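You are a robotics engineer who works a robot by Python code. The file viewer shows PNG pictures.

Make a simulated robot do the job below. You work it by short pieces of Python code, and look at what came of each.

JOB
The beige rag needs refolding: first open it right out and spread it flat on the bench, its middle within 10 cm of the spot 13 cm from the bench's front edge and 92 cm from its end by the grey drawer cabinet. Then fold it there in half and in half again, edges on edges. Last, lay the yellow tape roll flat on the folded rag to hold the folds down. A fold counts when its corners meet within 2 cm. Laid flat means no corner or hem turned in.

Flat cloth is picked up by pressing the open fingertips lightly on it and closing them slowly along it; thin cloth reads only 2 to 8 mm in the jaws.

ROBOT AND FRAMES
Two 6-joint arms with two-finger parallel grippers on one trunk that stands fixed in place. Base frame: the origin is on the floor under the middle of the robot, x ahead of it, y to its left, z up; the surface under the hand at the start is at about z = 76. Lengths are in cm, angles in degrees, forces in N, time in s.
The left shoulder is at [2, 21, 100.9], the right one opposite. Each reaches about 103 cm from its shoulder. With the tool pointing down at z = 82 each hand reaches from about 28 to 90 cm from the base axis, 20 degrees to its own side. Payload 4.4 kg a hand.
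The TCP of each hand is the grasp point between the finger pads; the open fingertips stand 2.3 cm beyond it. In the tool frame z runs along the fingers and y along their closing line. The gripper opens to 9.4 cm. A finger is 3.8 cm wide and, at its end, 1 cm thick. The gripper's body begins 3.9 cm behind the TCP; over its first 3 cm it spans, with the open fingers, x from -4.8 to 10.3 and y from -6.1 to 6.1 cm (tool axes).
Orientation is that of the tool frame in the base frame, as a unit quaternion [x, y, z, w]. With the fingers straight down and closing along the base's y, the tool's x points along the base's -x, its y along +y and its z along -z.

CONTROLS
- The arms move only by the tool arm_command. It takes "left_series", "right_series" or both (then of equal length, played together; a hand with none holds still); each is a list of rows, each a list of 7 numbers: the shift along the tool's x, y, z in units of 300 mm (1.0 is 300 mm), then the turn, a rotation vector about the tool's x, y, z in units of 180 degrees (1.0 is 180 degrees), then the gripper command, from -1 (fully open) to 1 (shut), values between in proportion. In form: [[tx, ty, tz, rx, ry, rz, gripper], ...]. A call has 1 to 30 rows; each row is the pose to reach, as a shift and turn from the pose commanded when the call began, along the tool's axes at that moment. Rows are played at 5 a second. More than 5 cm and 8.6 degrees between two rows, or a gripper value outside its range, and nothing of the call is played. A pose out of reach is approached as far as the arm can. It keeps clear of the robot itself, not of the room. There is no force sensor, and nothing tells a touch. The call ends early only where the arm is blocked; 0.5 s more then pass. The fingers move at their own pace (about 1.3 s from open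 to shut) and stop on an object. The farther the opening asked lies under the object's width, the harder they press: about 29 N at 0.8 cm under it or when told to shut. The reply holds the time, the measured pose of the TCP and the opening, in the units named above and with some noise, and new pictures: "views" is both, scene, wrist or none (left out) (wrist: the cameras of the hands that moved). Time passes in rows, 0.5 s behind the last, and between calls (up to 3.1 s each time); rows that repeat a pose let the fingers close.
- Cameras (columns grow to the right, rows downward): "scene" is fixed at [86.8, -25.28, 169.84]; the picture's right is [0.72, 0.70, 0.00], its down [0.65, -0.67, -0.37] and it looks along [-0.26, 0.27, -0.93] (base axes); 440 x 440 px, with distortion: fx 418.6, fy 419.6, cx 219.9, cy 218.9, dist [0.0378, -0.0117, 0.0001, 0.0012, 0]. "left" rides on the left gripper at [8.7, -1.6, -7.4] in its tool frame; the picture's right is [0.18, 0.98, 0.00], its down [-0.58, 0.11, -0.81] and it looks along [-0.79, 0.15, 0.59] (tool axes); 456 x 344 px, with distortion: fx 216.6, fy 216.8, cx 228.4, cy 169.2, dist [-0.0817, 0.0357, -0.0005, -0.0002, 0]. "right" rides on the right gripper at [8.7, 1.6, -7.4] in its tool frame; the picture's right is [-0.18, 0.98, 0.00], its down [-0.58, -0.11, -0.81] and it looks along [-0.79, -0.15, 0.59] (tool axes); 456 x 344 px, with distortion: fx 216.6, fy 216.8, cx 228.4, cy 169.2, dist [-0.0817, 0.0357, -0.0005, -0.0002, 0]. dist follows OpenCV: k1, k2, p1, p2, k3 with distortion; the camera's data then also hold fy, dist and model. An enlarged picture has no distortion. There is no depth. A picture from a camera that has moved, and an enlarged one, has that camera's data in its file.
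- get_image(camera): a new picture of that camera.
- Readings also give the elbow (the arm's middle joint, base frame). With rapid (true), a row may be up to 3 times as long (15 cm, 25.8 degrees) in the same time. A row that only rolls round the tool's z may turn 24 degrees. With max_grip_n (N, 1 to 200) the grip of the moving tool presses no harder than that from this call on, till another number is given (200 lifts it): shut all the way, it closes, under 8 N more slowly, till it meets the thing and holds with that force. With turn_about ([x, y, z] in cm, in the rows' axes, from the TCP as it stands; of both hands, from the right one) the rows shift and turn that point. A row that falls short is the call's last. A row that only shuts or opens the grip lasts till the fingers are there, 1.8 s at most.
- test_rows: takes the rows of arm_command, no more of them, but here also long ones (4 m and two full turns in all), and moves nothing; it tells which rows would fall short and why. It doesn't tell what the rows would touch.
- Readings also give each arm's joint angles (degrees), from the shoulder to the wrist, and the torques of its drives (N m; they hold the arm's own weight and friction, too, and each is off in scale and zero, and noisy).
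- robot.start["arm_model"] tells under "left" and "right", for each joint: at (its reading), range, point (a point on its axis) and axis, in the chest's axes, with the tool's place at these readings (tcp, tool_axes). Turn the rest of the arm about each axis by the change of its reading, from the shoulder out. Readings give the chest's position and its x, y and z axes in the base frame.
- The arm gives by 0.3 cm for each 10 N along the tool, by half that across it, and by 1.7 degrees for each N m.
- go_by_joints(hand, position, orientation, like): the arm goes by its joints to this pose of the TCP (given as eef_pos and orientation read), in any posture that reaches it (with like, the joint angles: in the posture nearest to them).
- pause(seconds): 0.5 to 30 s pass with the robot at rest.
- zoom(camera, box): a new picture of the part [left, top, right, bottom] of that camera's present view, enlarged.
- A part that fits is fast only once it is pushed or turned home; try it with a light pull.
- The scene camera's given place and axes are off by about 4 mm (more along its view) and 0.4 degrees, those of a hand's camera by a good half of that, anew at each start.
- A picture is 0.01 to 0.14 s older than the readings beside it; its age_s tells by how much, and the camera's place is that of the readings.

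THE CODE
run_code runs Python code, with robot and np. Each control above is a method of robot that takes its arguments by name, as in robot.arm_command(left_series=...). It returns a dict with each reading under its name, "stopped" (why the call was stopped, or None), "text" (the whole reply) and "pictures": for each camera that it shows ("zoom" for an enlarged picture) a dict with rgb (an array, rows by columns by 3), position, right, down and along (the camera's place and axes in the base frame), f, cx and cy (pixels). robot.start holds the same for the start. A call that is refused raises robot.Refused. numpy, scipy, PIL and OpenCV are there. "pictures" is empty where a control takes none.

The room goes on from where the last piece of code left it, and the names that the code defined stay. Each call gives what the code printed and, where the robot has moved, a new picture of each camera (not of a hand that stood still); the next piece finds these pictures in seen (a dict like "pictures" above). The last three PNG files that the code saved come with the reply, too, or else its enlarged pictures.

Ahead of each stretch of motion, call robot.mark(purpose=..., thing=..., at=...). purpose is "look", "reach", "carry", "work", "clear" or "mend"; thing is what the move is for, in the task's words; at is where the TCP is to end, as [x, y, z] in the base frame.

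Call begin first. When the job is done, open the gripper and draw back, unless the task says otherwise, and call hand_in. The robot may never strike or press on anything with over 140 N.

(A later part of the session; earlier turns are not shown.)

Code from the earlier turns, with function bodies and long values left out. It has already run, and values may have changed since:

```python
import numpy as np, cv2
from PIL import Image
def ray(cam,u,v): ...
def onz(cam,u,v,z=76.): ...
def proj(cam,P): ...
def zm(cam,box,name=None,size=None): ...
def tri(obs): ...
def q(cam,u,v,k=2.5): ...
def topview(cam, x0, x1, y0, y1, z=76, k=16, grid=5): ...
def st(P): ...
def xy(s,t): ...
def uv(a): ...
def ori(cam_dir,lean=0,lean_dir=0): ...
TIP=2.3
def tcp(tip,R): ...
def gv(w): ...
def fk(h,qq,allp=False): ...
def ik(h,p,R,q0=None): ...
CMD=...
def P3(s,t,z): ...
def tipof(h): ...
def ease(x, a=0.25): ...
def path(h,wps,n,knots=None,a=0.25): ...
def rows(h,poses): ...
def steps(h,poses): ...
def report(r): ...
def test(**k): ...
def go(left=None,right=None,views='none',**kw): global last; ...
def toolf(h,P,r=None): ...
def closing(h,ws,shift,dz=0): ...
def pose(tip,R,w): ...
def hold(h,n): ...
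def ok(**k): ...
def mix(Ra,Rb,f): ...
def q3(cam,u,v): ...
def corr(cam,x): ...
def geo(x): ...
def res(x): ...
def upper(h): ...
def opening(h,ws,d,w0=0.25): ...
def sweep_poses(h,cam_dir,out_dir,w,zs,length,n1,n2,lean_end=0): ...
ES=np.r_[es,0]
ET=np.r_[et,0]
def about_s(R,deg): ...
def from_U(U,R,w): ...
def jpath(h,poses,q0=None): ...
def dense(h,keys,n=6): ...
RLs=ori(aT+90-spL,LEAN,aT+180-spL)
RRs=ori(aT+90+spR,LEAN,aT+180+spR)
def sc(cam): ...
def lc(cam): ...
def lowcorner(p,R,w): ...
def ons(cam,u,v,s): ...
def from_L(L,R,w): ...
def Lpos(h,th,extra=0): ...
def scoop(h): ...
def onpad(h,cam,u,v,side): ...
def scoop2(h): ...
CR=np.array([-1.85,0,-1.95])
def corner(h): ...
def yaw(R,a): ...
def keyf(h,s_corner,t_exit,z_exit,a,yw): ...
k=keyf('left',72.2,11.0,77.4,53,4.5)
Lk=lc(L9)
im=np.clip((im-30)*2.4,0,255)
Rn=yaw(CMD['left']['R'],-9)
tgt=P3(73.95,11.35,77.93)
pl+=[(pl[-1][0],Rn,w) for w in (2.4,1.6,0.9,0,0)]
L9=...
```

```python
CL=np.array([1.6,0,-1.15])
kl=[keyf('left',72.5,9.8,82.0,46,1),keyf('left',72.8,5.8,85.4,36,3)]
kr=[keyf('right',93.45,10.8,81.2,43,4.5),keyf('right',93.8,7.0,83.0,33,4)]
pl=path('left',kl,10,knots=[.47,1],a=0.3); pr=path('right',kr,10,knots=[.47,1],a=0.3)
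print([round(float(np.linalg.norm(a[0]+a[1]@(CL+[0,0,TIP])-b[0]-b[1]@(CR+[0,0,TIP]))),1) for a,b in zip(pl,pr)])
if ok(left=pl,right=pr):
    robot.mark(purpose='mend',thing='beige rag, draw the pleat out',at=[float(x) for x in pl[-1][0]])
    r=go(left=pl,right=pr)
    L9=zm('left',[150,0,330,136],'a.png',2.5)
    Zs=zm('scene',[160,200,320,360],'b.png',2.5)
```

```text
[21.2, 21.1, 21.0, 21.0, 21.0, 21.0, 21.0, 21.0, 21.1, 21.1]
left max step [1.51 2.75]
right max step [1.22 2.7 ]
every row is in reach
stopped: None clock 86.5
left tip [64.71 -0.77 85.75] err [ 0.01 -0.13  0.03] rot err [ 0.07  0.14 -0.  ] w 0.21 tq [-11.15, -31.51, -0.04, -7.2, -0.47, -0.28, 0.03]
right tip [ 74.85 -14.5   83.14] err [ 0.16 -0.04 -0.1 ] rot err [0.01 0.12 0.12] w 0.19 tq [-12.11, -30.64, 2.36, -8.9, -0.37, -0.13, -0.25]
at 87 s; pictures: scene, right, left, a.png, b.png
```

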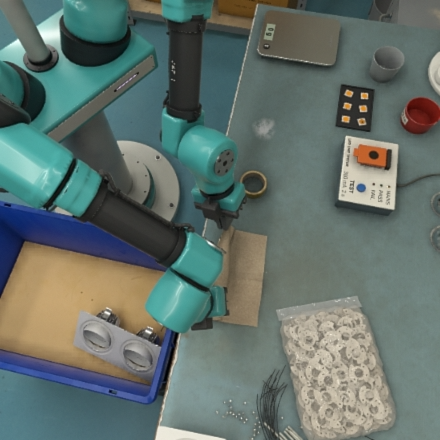

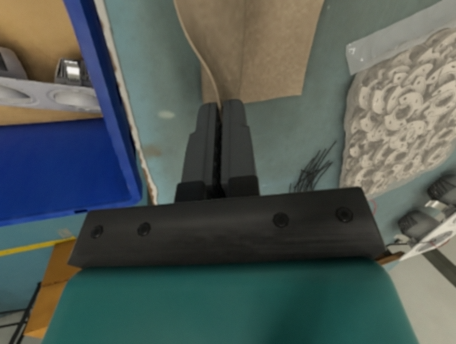

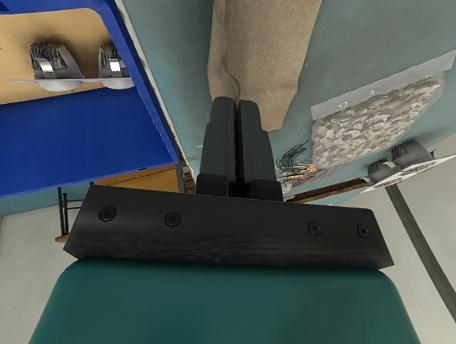

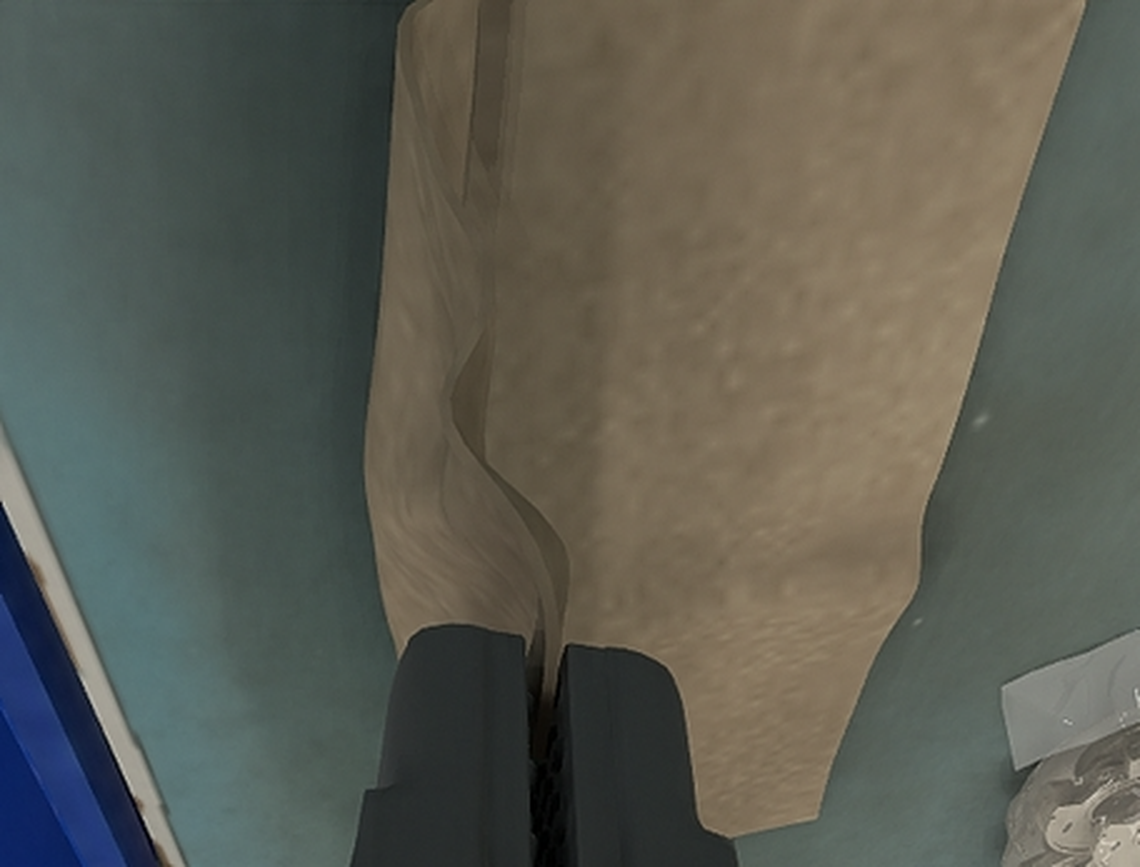

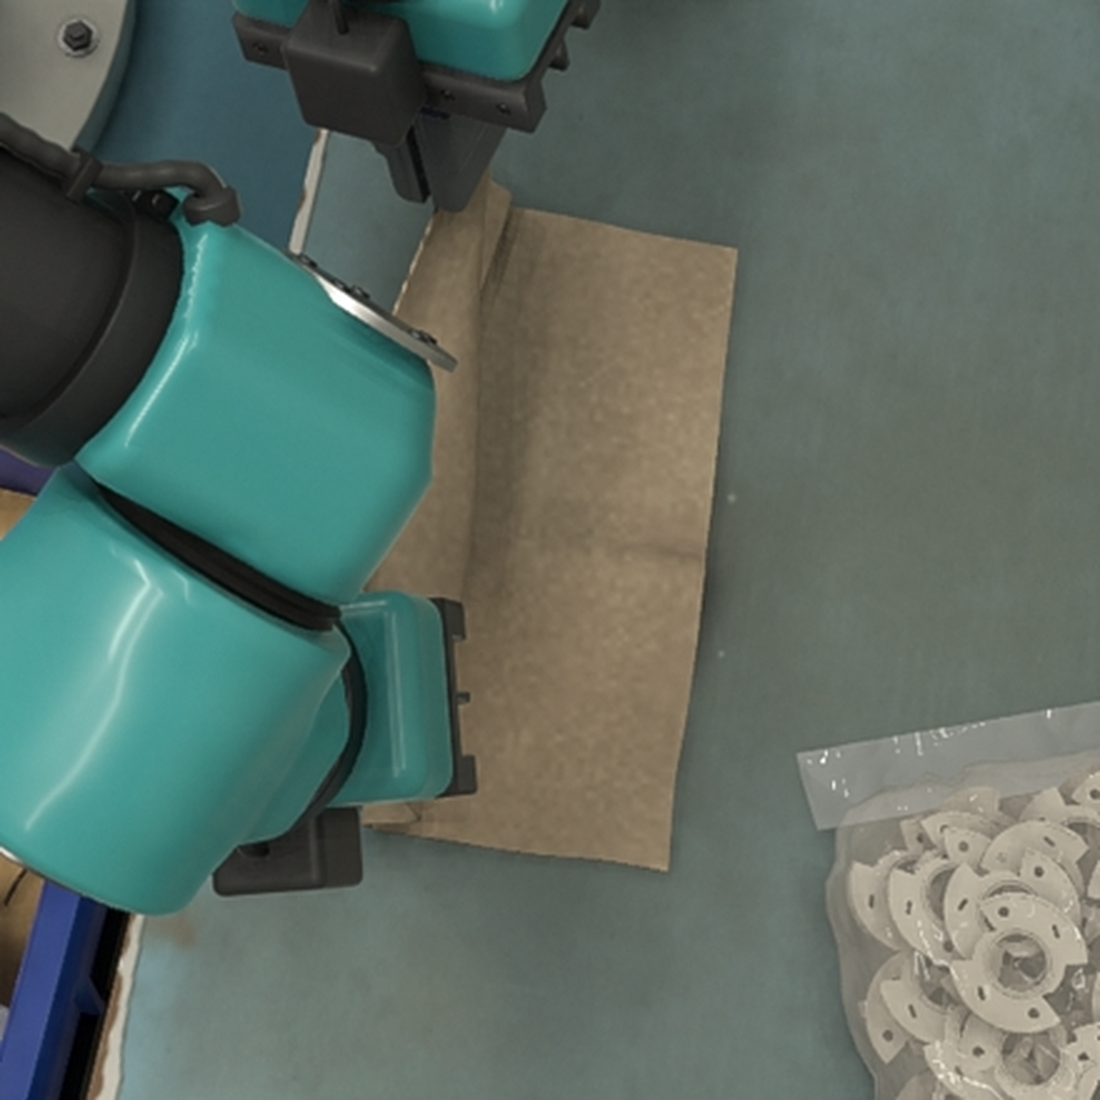

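```python
kl=[keyf('left',73.0,2.4,83.4,26,3),keyf('left',73.2,-0.3,80.4,16,3)]
kr=[keyf('right',94.0,4.3,82.0,25,3.5),keyf('right',94.3,2.2,80.2,17,3)]
pl=path('left',kl,9,knots=[.48,1],a=0.3); pr=path('right',kr,9,knots=[.48,1],a=0.3)
print([round(float(np.linalg.norm(a[0]+a[1]@(CL+[0,0,TIP])-b[0]-b[1]@(CR+[0,0,TIP]))),1) for a,b in zip(pl,pr)])
if ok(left=pl,right=pr):
    robot.mark(purpose='mend',thing='beige rag, flatten the misplaced crease',at=[float(x) for x in pl[-1][0]])
    r=go(left=pl,right=pr)
    L9=zm('left',[170,0,380,160],'a.png',2.5)
    Zs=zm('scene',[160,200,320,360],'b.png',2.5)
```

```text
[21.1, 21.1, 21.1, 21.1, 21.1, 21.1, 21.2, 21.2, 21.2]
left max step [1.43 3.31]
right max step [1.04 2.65]
every row is in reach
stopped: None clock 88.7
left tip [59.64 -4.23 80.46] err [-0.04  0.05 -0.09] rot err [-0.19 -0.06 -0.2 ] w 0.21 tq [-10.71, -32.15, -0.03, -4.59, -0.33, 0.5, 0.05]
right tip [ 70.91 -17.38  80.33] err [0.04 0.06 0.01] rot err [ 0.01  0.12 -0.09] w 0.19 tq [-11.7, -29.1, 2.55, -7.4, -0.06, -0.03, -0.19]
at 89 s; pictures: scene, right, left, a.png, b.png
```

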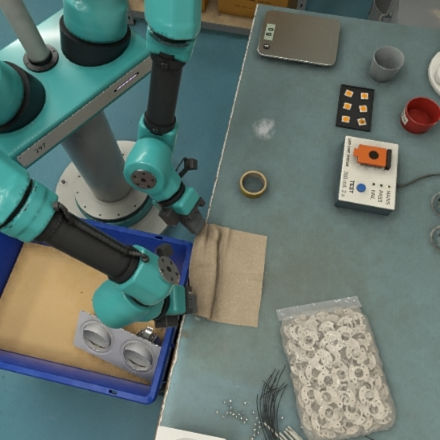

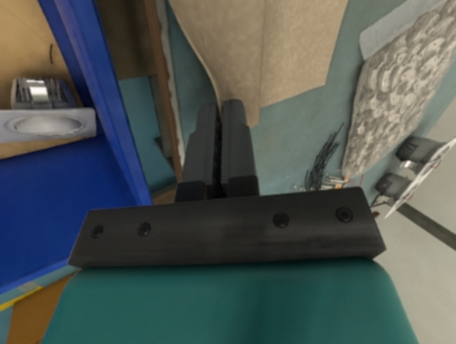

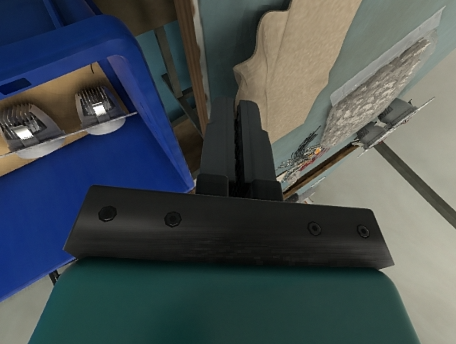

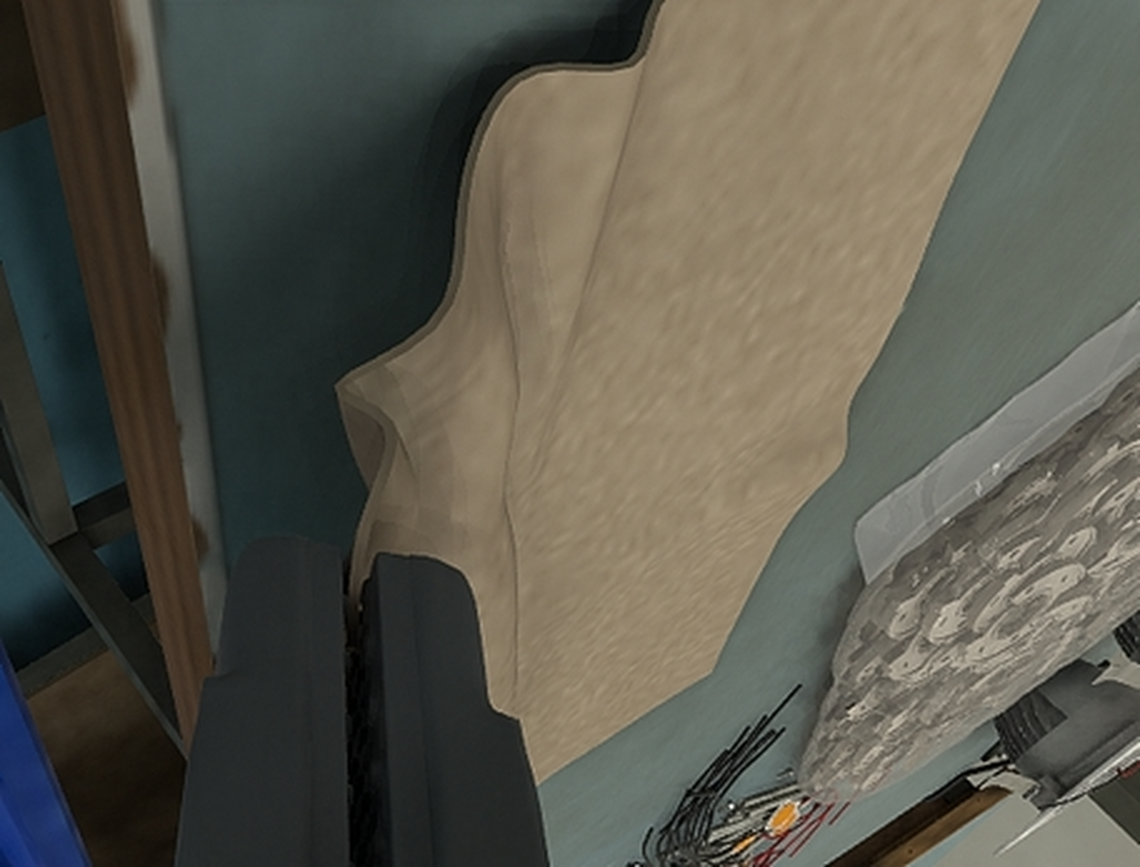

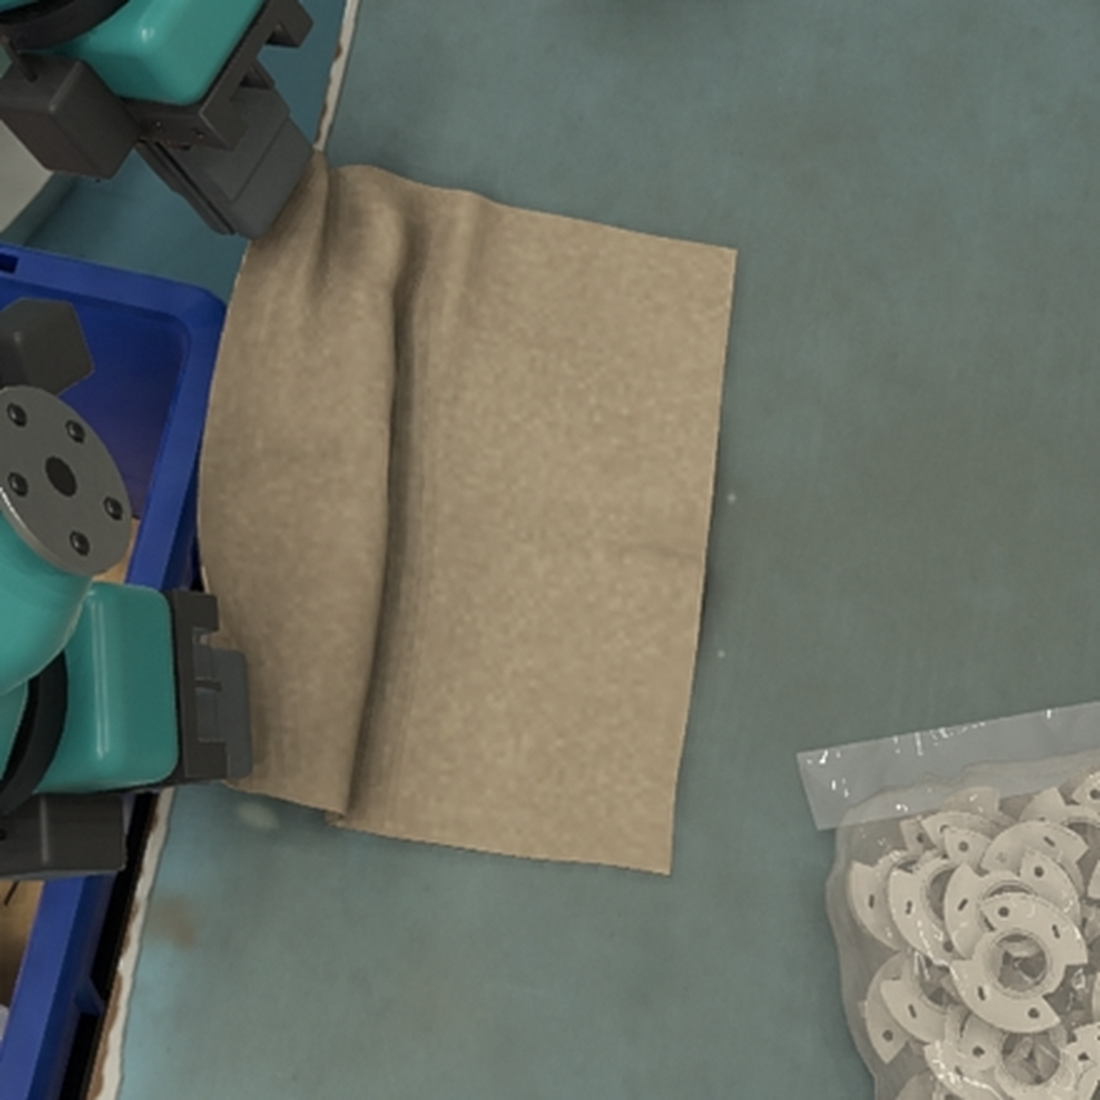

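```python
kl=[keyf('left',73.0,2.8,81.7,25,3),keyf('left',72.7,6.3,82.0,35,3.5),keyf('left',72.4,9.3,80.9,44,4)]
kr=[keyf('right',94.1,4.9,81.5,26,3.5),keyf('right',93.8,8.0,81.7,35,4),keyf('right',93.5,10.8,80.7,44,4)]
pl=path('left',kl,12,knots=[.33,.68,1],a=0.25); pr=path('right',kr,12,knots=[.33,.68,1],a=0.25)
print([round(float(np.linalg.norm(a[0]+a[1]@(CL+[0,0,TIP])-b[0]-b[1]@(CR+[0,0,TIP]))),1) for a,b in zip(pl,pr)])
if ok(left=pl,right=pr):
    robot.mark(purpose='work',thing='beige rag, first fold',at=[float(x) for x in pr[-1][0]])
    r=go(left=pl,right=pr)
    R9=zm('right',[120,0,400,210],'b.png',2.5)
    L9=zm('left',[130,10,360,185],'a.png',2.5)
```

```text
[21.2, 21.2, 21.2, 21.2, 21.2, 21.2, 21.2, 21.2, 21.2, 21.2, 21.2, 21.2]
left max step [1.27 3.18]
right max step [1.13 3.13]
every row is in reach
stopped: None clock 91.6
left tip [67.59  1.42 81.26] err [ 0.07 -0.18 -0.02] rot err [-0.07 -0.16  0.09] w 0.21 tq [-12.14, -34.37, 0.09, -7.09, -0.62, -0.24, 0.1]
right tip [ 78.13 -12.34  80.91] err [ 0.32 -0.18 -0.1 ] rot err [ 0.2  -0.21 -0.07] w 0.19 tq [-13.21, -33.53, 2.4, -8.59, -0.6, -0.03, -0.21]
at 92 s; pictures: scene, right, left, b.png, a.png
```

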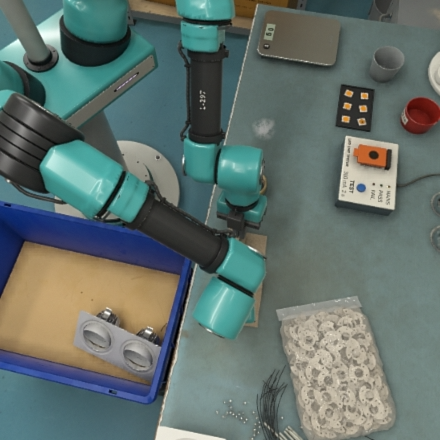

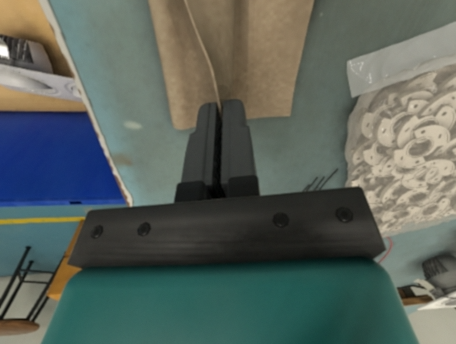

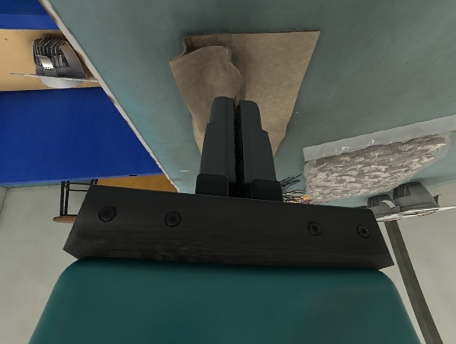

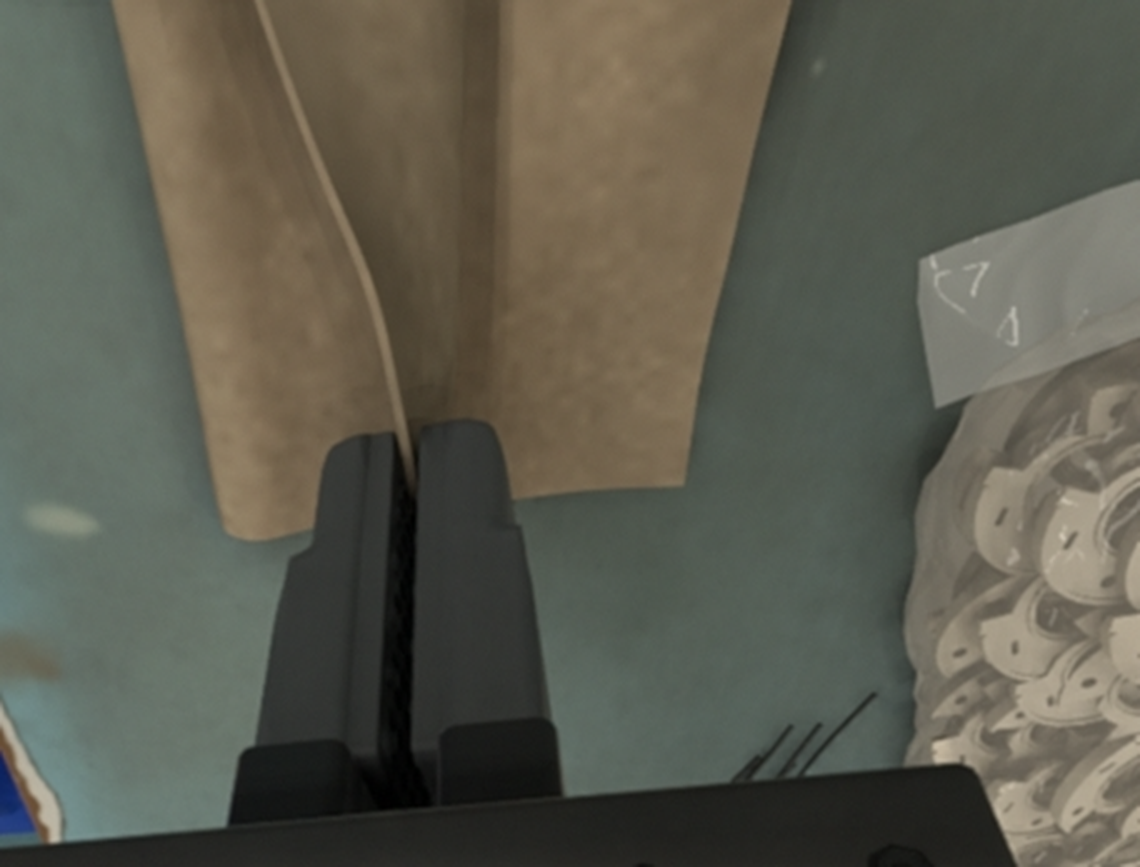

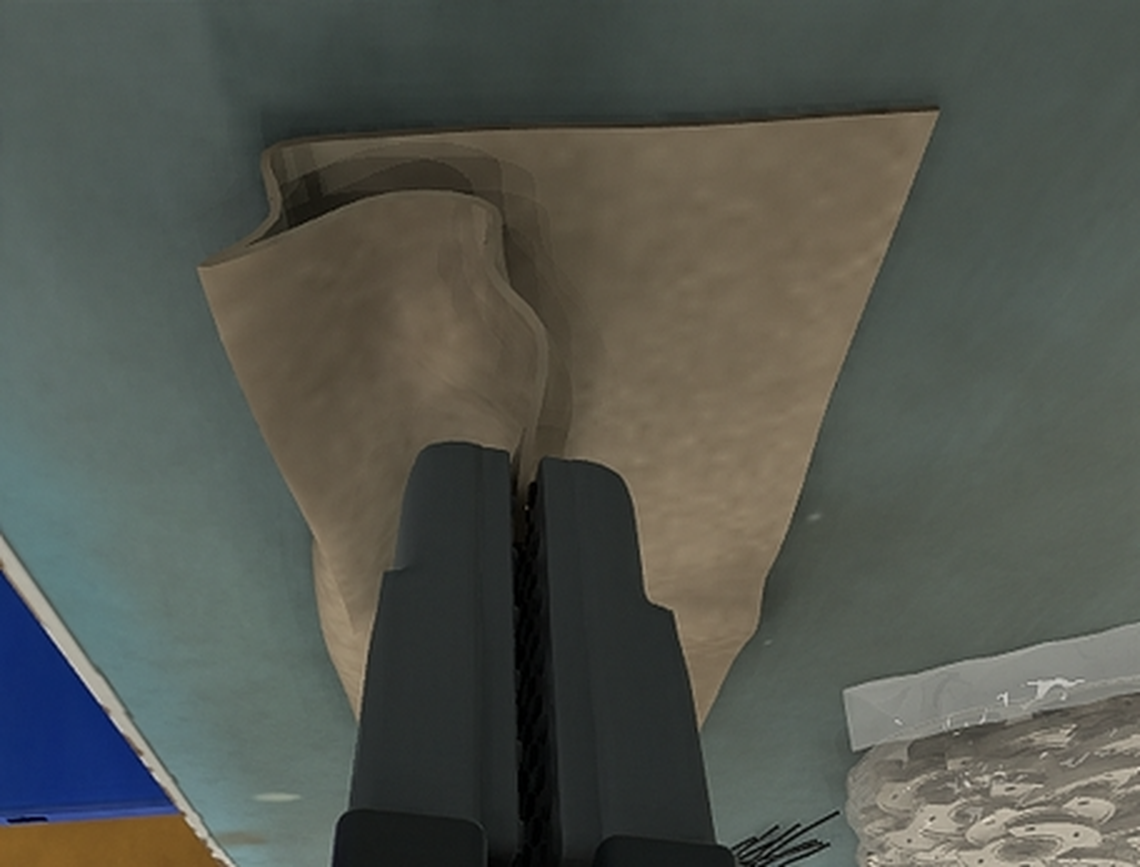

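```python
Lk=lc(L9)
FLs=st(onz(*q(Lk,938,110),76.13)); FRs=st(onz(*q(R9,685,485),76.13)); print('FL',FLs,'FR',FRs,'fold R',st(onz(*q(R9,224,525),77.0)))
pp=[]
for u,v in [(275,145),(266,165),(276,215),(245,248),(198,267),(290,235),(410,192),(490,205),(497,275),(545,345),(527,460),(527,508)]:
    pp.append(ons(*q(Lk,u,v),72.45)[1:]); print('L side',(u,v),pp[-1])
print(np.cumsum(np.linalg.norm(np.diff(pp,axis=0),axis=1)))
print(st(corner('left')),corner('left')[2],st(corner('right')),corner('right')[2])
```

```text
FL [72.31 14.97] FR [93.27 16.29] fold R [93.61  6.54]
L side (275, 145) [ 6.66 76.19]
L side (266, 165) [ 6.55 76.53]
L side (276, 215) [ 6.66 77.36]
L side (245, 248) [ 6.3  77.87]
L side (198, 267) [ 5.77 78.14]
L side (290, 235) [ 6.82 77.69]
L side (410, 192) [ 8.26 77.06]
L side (490, 205) [ 9.21 77.33]
L side (497, 275) [ 9.19 78.45]
L side (545, 345) [ 9.64 79.52]
L side (527, 460) [ 9.28 81.09]
L side (527, 508) [ 9.22 81.7 ]
[ 0.36  1.2   1.83  2.43  3.58  5.15  6.13  7.25  8.41 10.02 10.63]
[72.4  9.2] 82.00679447213616 [93.5  10.65] 82.60849442037336
at 92 s; pictures: none, as the robot has not moved
```

```python
kl=[keyf('left',72.3,11.8,79.2,51,3.6),keyf('left',72.25,13.1,77.15,57,3.6)]
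kr=[keyf('right',93.4,12.8,79.1,50,3.6),keyf('right',93.3,13.9,77.15,56,3.6)]
pl=path('left',kl,8,knots=[.55,1],a=0.3); pr=path('right',kr,8,knots=[.55,1],a=0.3)
print([round(float(np.linalg.norm(a[0]+a[1]@(CL+[0,0,TIP])-b[0]-b[1]@(CR+[0,0,TIP]))),1) for a,b in zip(pl,pr)])
if ok(left=pl,right=pr):
    robot.mark(purpose='work',thing='beige rag, first fold',at=[float(x) for x in pr[-1][0]])
    r=go(left=pl,right=pr)
    R9=zm('right',[100,0,380,210],'b.png',2.5)
    L9=zm('left',[100,20,330,195],'a.png',2.5)
```

```text
[21.2, 21.2, 21.2, 21.1, 21.1, 21.1, 21.1, 21.1]
left max step [1.04 2.35]
right max step [0.92 2.3 ]
every row is in reach
stopped: None clock 93.7
left tip [70.76  3.58 77.64] err [ 0.04 -0.2   0.03] rot err [-0.25  0.04  0.12] w 0.21 tq [-13.36, -37.2, 0.28, -7.85, -0.39, -0.15, 0.05]
right tip [ 80.6  -10.42  77.62] err [ 0.2  -0.1   0.09] rot err [-0.08  0.12 -0.05] w 0.19 tq [-14.2, -36.59, 2.38, -9.53, -0.79, 0.19, -0.17]
at 94 s; pictures: scene, right, left, b.png, a.png
```

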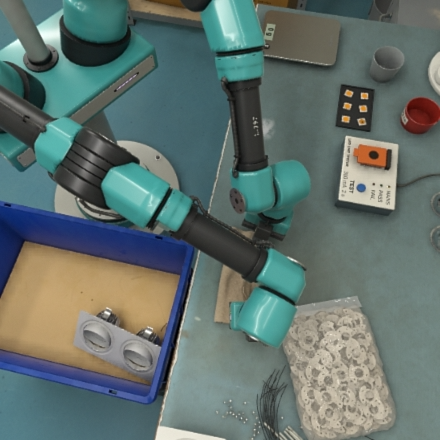

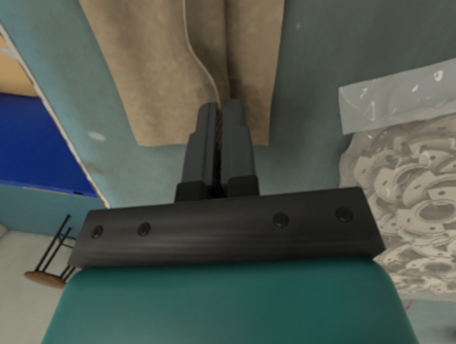

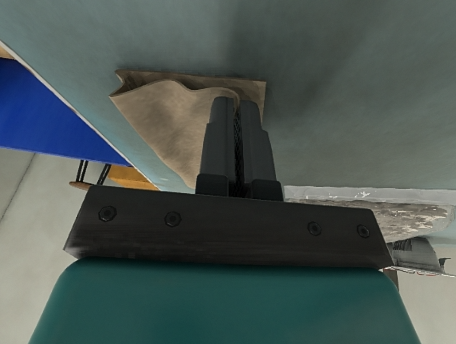

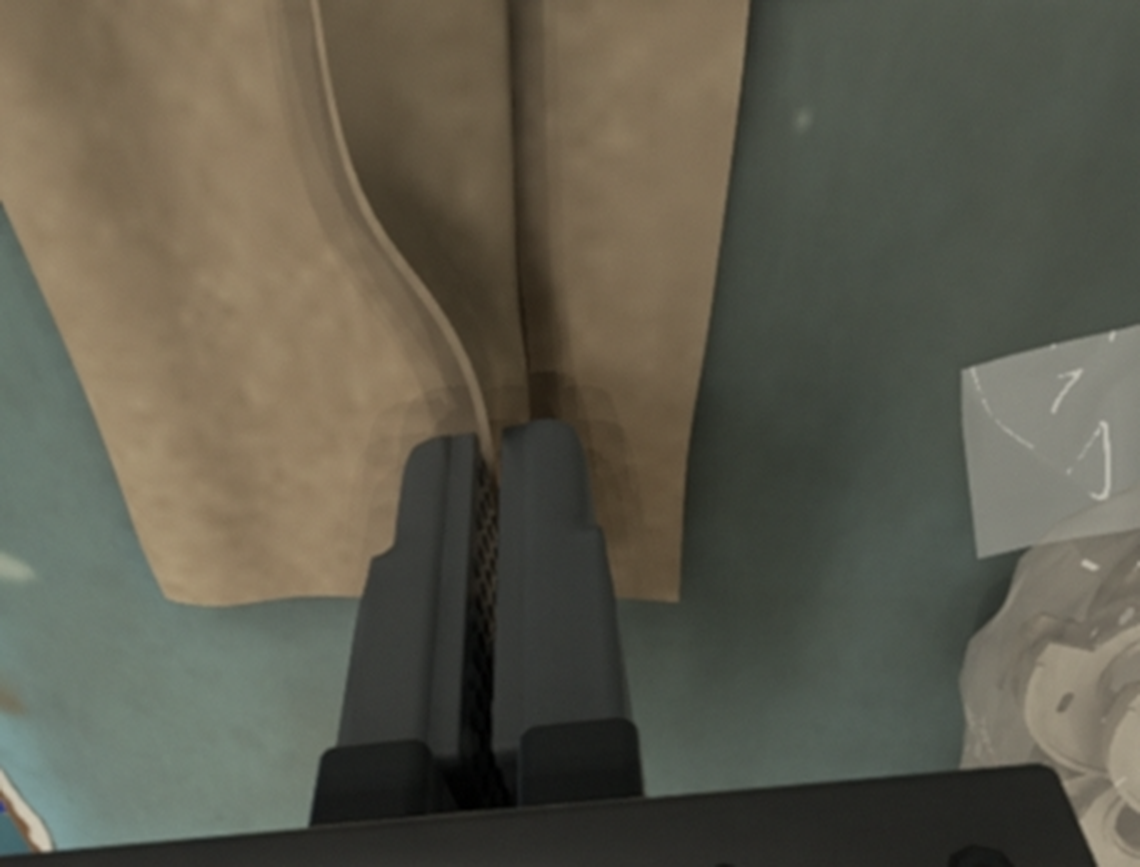

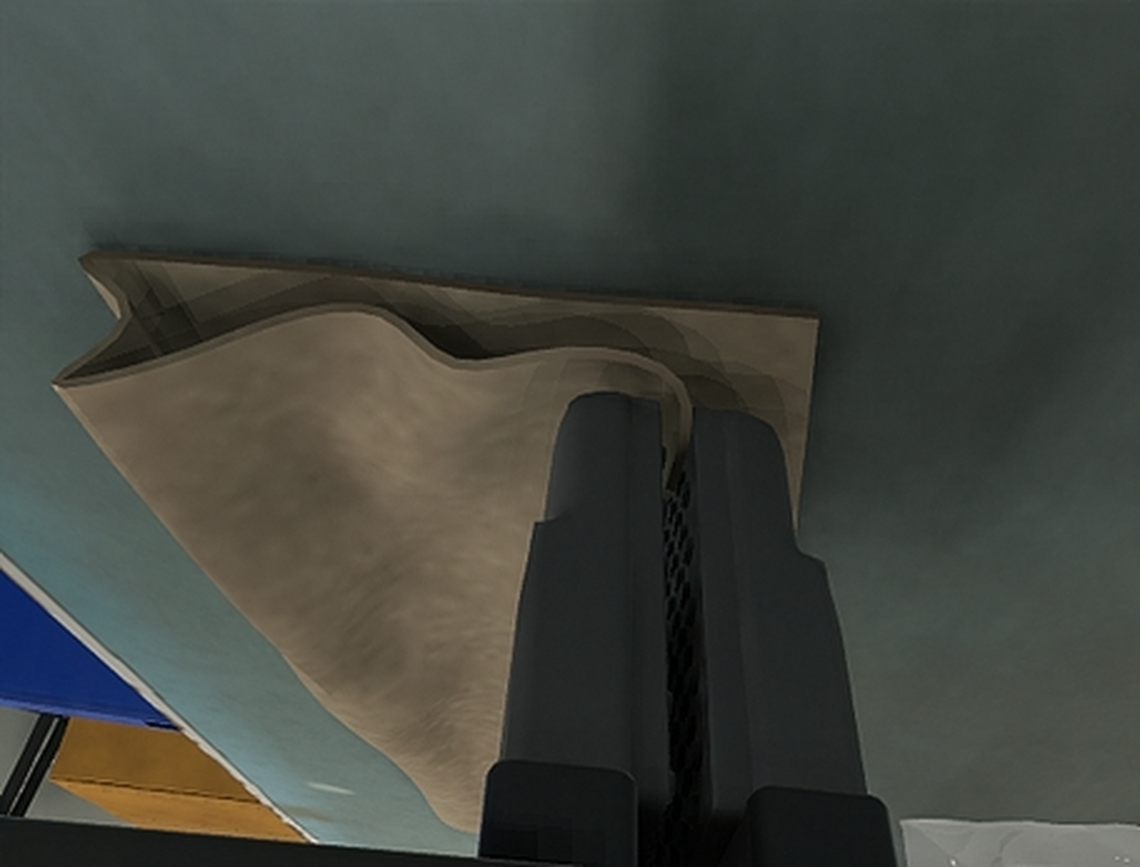

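```python
Lk=lc(L9)
FLs=st(onz(*q(Lk,819,318),76.13)); FRs=st(onz(*q(R9,680,601),76.13)); print('FL',FLs,'FR',FRs,'fold R',st(onz(*q(R9,165,598),76.9)))
pp=[]
for u,v in [(82,258),(124,315),(54,384),(200,345),(340,306),(400,325),(460,362),(600,350),(670,378),(686,420),(668,492)]:
    pp.append(ons(*q(Lk,u,v),72.4)[1:]); print('L side',(u,v),pp[-1])
print(np.cumsum(np.linalg.norm(np.diff(pp,axis=0),axis=1)))
print(st(corner('left')),corner('left')[2],st(corner('right')),corner('right')[2])
for z_ in (78,78.5,79): print('hem',[st(onz(*q(R9,u,v),z_)) for u,v in [(317,0),(365,205),(470,370)]])
print('far edge',[st(onz(*q(R9,u,v),76.15)) for u,v in [(750,0),(700,370)]])
```

```text
FL [72.05 14.45] FR [93.04 16.46] fold R [93.62  7.19]
L side (82, 258) [ 6.17 76.32]
L side (124, 315) [ 6.88 77.02]
L side (54, 384) [ 6.45 78.04]
L side (200, 345) [ 7.82 77.28]
L side (340, 306) [ 9.19 76.51]
L side (400, 325) [ 9.9  76.66]
L side (460, 362) [10.65 77.05]
L side (600, 350) [12.13 76.64]
L side (670, 378) [12.94 76.89]
L side (686, 420) [13.19 77.41]
L side (668, 492) [13.12 78.33]
[ 1.    2.11  3.67  5.24  5.97  6.82  8.35  9.2   9.78 10.7 ]
[72.25 13.25] 78.24687130804448 [93.3  14.15] 79.05253176684961
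hem [array([84.91, 11.54]), array([86.68, 11.86]), array([88.45, 13.04])]
hem [array([84.87, 11.7 ]), array([86.56, 12.  ]), array([88.24, 13.13])]
hem [array([84.83, 11.86]), array([86.43, 12.15]), array([88.03, 13.22])]
far edge [array([84.83, 15.87]), array([88.93, 16.07])]
at 94 s; pictures: none, as the robot has not moved
```

```python
kl=[keyf('left',71.8,13.35,76.95,80,5)]
kr=[keyf('right',93.55,14.5,76.9,68,5)]
pl=path('left',kl,6,a=0.3); pr=path('right',kr,6,a=0.3)
print([round(float(np.linalg.norm(a[0]+a[1]@(CL+[0,0,TIP])-b[0]-b[1]@(CR+[0,0,TIP]))),1) for a,b in zip(pl,pr)])
def lowest(p,R,w):
    return min((p+R@np.array([x,y*(w/2+0.9),TIP]))[2] for x in(-1.9,1.9) for y in(-1,1))
print(lowest(*pl[-1]),lowest(*pr[-1]), jpath('right',pr)[0][-1],jpath('left',pl)[0][-1])
if ok(left=pl,right=pr):
    robot.mark(purpose='work',thing='beige rag, first fold',at=[float(x) for x in pr[-1][0]])
    r=go(left=pl,right=pr)
    R9=zm('right',[100,0,380,210],'b.png',2.5)
    L9=zm('left',[100,20,330,195],'a.png',2.5)
    Zs=zm('scene',[190,205,310,325],'c.png',2.5)
```

```text
[21.1, 21.3, 21.4, 21.6, 21.8, 21.8]
76.43331109339984 76.62660230034507 [-10.72  90.52   0.    14.51 -17.66  97.29  60.47] [ -8.02  67.01   0.    65.1   15.57  61.54 -59.99]
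left max step [0.35 5.49]
right max step [0.28 2.88]
right hand would fall short: row 4, 5, 6 (row 4: the arm is stretched; short by 0.5 cm and 4.0 degrees; no clear posture reaches the last pose from here; it does with the tool turned by [0.0, -30.0, 1.0] degrees about the base axes)
at 94 s; pictures: scene
```

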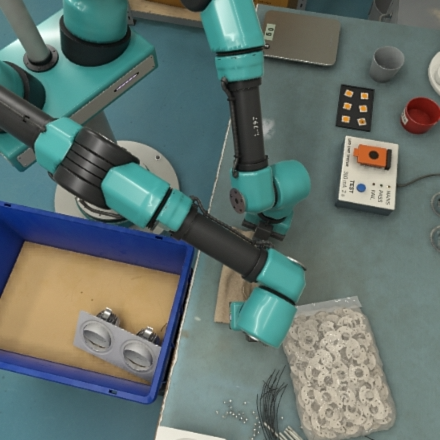

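```python
kl=[keyf('left',71.9,13.35,76.95,80,5)]
kr=[keyf('right',93.45,14.5,76.85,59,5)]
pl=path('left',kl,6,a=0.3); pr=path('right',kr,6,a=0.3)
print([round(float(np.linalg.norm(a[0]+a[1]@(CL+[0,0,TIP])-b[0]-b[1]@(CR+[0,0,TIP]))),1) for a,b in zip(pl,pr)])
if ok(left=pl,right=pr):
    robot.mark(purpose='work',thing='beige rag, first fold',at=[float(x) for x in pr[-1][0]])
    r=go(left=pl,right=pr)
    R9=zm('right',[100,0,380,210],'b.png',2.5)
    L9=zm('left',[100,20,330,195],'a.png',2.5)
    Zs=zm('scene',[190,205,310,325],'c.png',2.5)
```

```text
[21.1, 21.2, 21.3, 21.5, 21.6, 21.6]
left max step [0.34 5.49]
right max step [0.19 0.79]
every row is in reach
stopped: None clock 95.9
left tip [71.04  4.28 77.47] err [ 0.08 -0.05 -0.02] rot err [-0.06 -0.16 -0.11] w 0.17 tq [-14.56, -40.69, 0.11, -8.01, -0.18, 0.19, 0.15]
right tip [ 81.18 -10.32  77.2 ] err [ 0.2  -0.17 -0.03] rot err [-0.05 -0.04 -0.03] w 0.19 tq [-13.88, -43.75, 2.35, -9.87, -1.26, 0.07, -0.18]
at 96 s; pictures: scene, right, left, b.png, a.png, c.png
```

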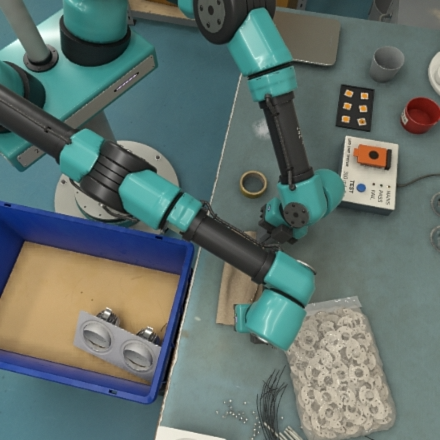

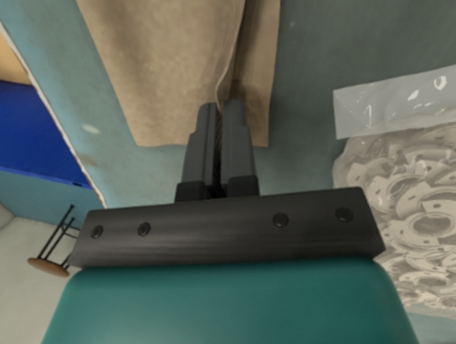

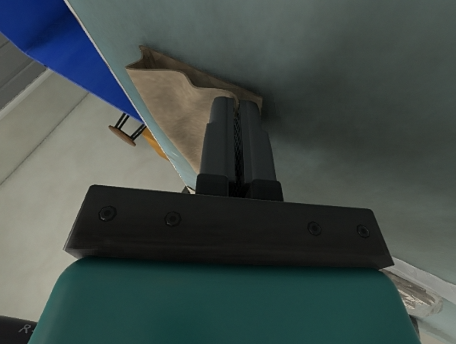

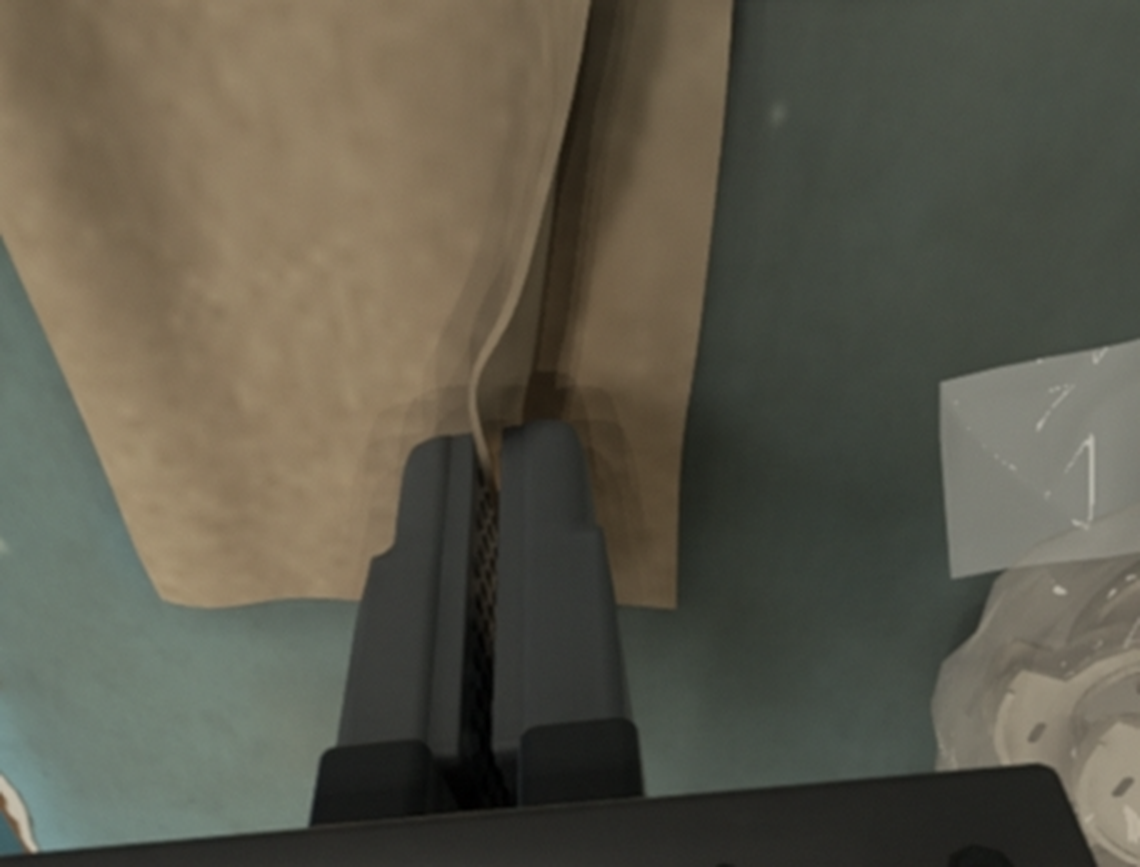

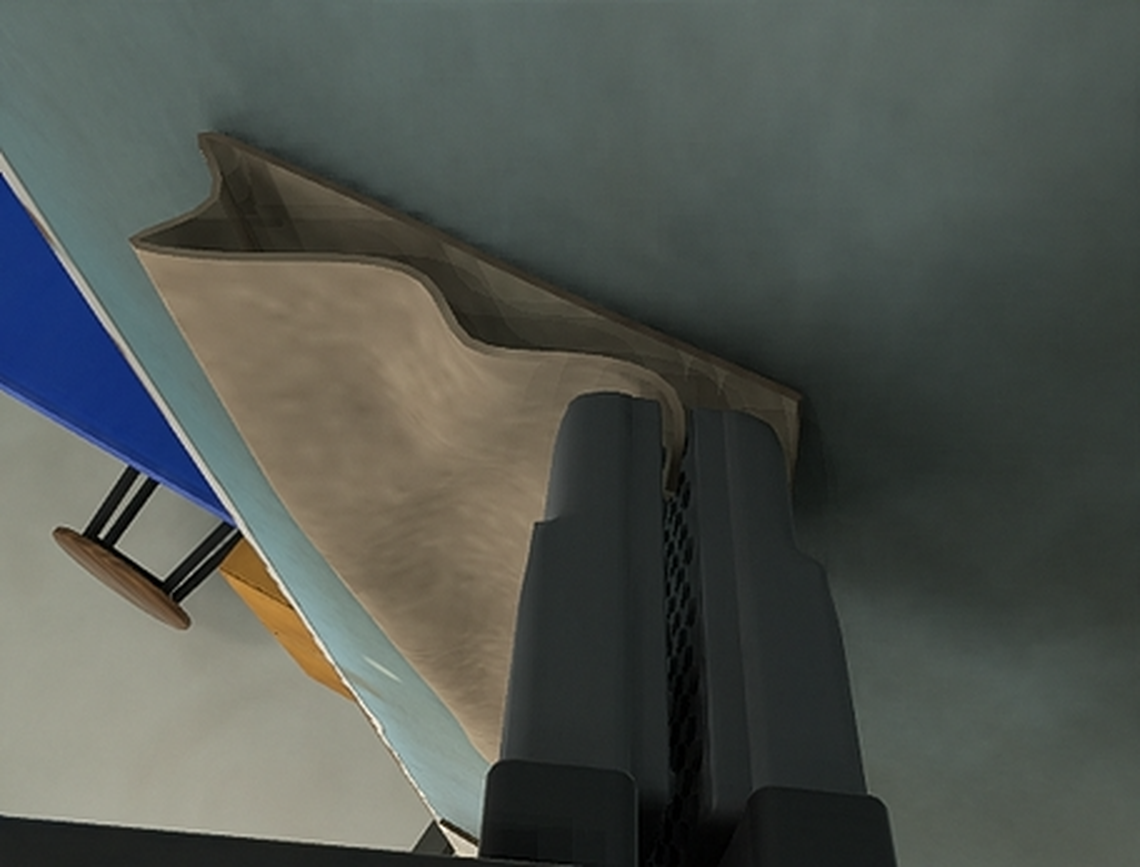

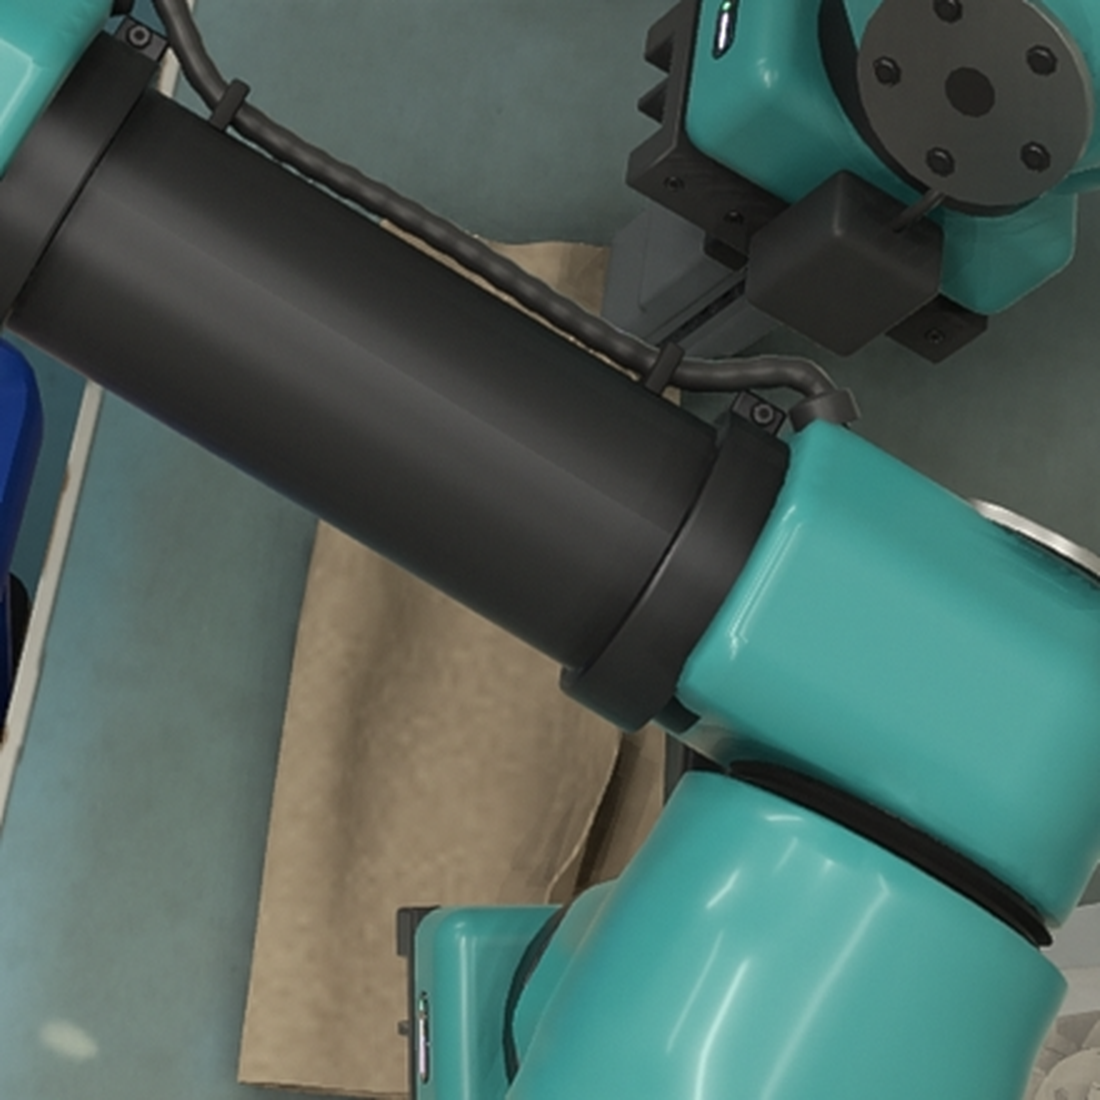

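```python
print('FL',st(onz(*q(lc(L9),802,398),76.13)),'FR',st(onz(*q(R9,677,608),76.13)))
def near_edge_key(h,s_deep,t_face,z_deep,a,yw,w):
    "the near finger's inner bottom edge, at its deep end, at (s,t,z)"
    R=yaw(about_s(RLs if h=='left' else RRs,a),yw); x=1.9 if h=='left' else -1.9
    y=R[:,1]*np.sign(R[:,1]@ET)
    return (P3(s_deep,t_face,z_deep)-R[:,0]*x+y*w/2,R,w)
for h in('left','right'):
    x=1.9 if h=='left' else -1.9; P=tipof(h)+CMD[h]['R'][:,0]*x; print(h,st(P),P[2])
W=1.5
kl=[near_edge_key('left',71.9,12.6,77.15,72,5,W),near_edge_key('left',71.8,13.4,76.68,58,5,W),near_edge_key('left',71.6,15.6,76.6,55,5,W)]
kr=[near_edge_key('right',92.9,13.8,76.8,56,5,W),near_edge_key('right',92.9,14.8,76.66,52,5,W),near_edge_key('right',92.8,17.3,76.6,46,5,W)]
pl=path('left',kl,11,knots=[.25,.55,1],a=0.15); pr=path('right',kr,11,knots=[.25,.55,1],a=0.15)
pl=[(p,R,W) for p,R,w in pl]; pr=[(p,R,W) for p,R,w in pr]
print(np.round([lowest(*x) for x in pl],2),np.round([lowest(*x) for x in pr],2))
if ok(left=pl,right=pr):
    robot.mark(purpose='work',thing='beige rag, smooth the first fold',at=[float(x) for x in pr[-1][0]])
    r=go(left=pl,right=pr)
    R9=zm('right',[30,0,310,210],'b.png',2.5)
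    L9=zm('left',[60,20,290,195],'a.png',2.5)
    Zs=zm('scene',[190,205,310,345],'c.png',2.5)
```

```text
FL [72.06 14.51] FR [93.2  16.83]
left [71.97 13.34] 76.84895277334996
right [93.17 14.51] 76.8396316230884
[76.12 76.22 76.32 76.39 76.38 76.42 76.42 76.43 76.44 76.46 76.47] [76.6  76.59 76.59 76.59 76.59 76.61 76.64 76.6  76.56 76.53 76.52]
left max step [0.53 4.99]
right max step [0.56 1.43]
every row is in reach
stopped: None clock 98.6
left tip [73.1   5.89 77.03] err [-0.04 -0.12 -0.05] rot err [0.11 0.26 0.02] w 1.47 tq [-13.66, -39.01, 0.07, -7.77, -0.64, -0.35, 0.13]
right tip [83.67 -7.93 76.93] err [ 0.09 -0.07 -0.06] rot err [-0.18  0.22  0.04] w 1.48 tq [-14.31, -37.17, 2.56, -9.77, -0.71, 0.09, -0.18]
at 99 s; pictures: scene, right, left, b.png, a.png, c.png
```

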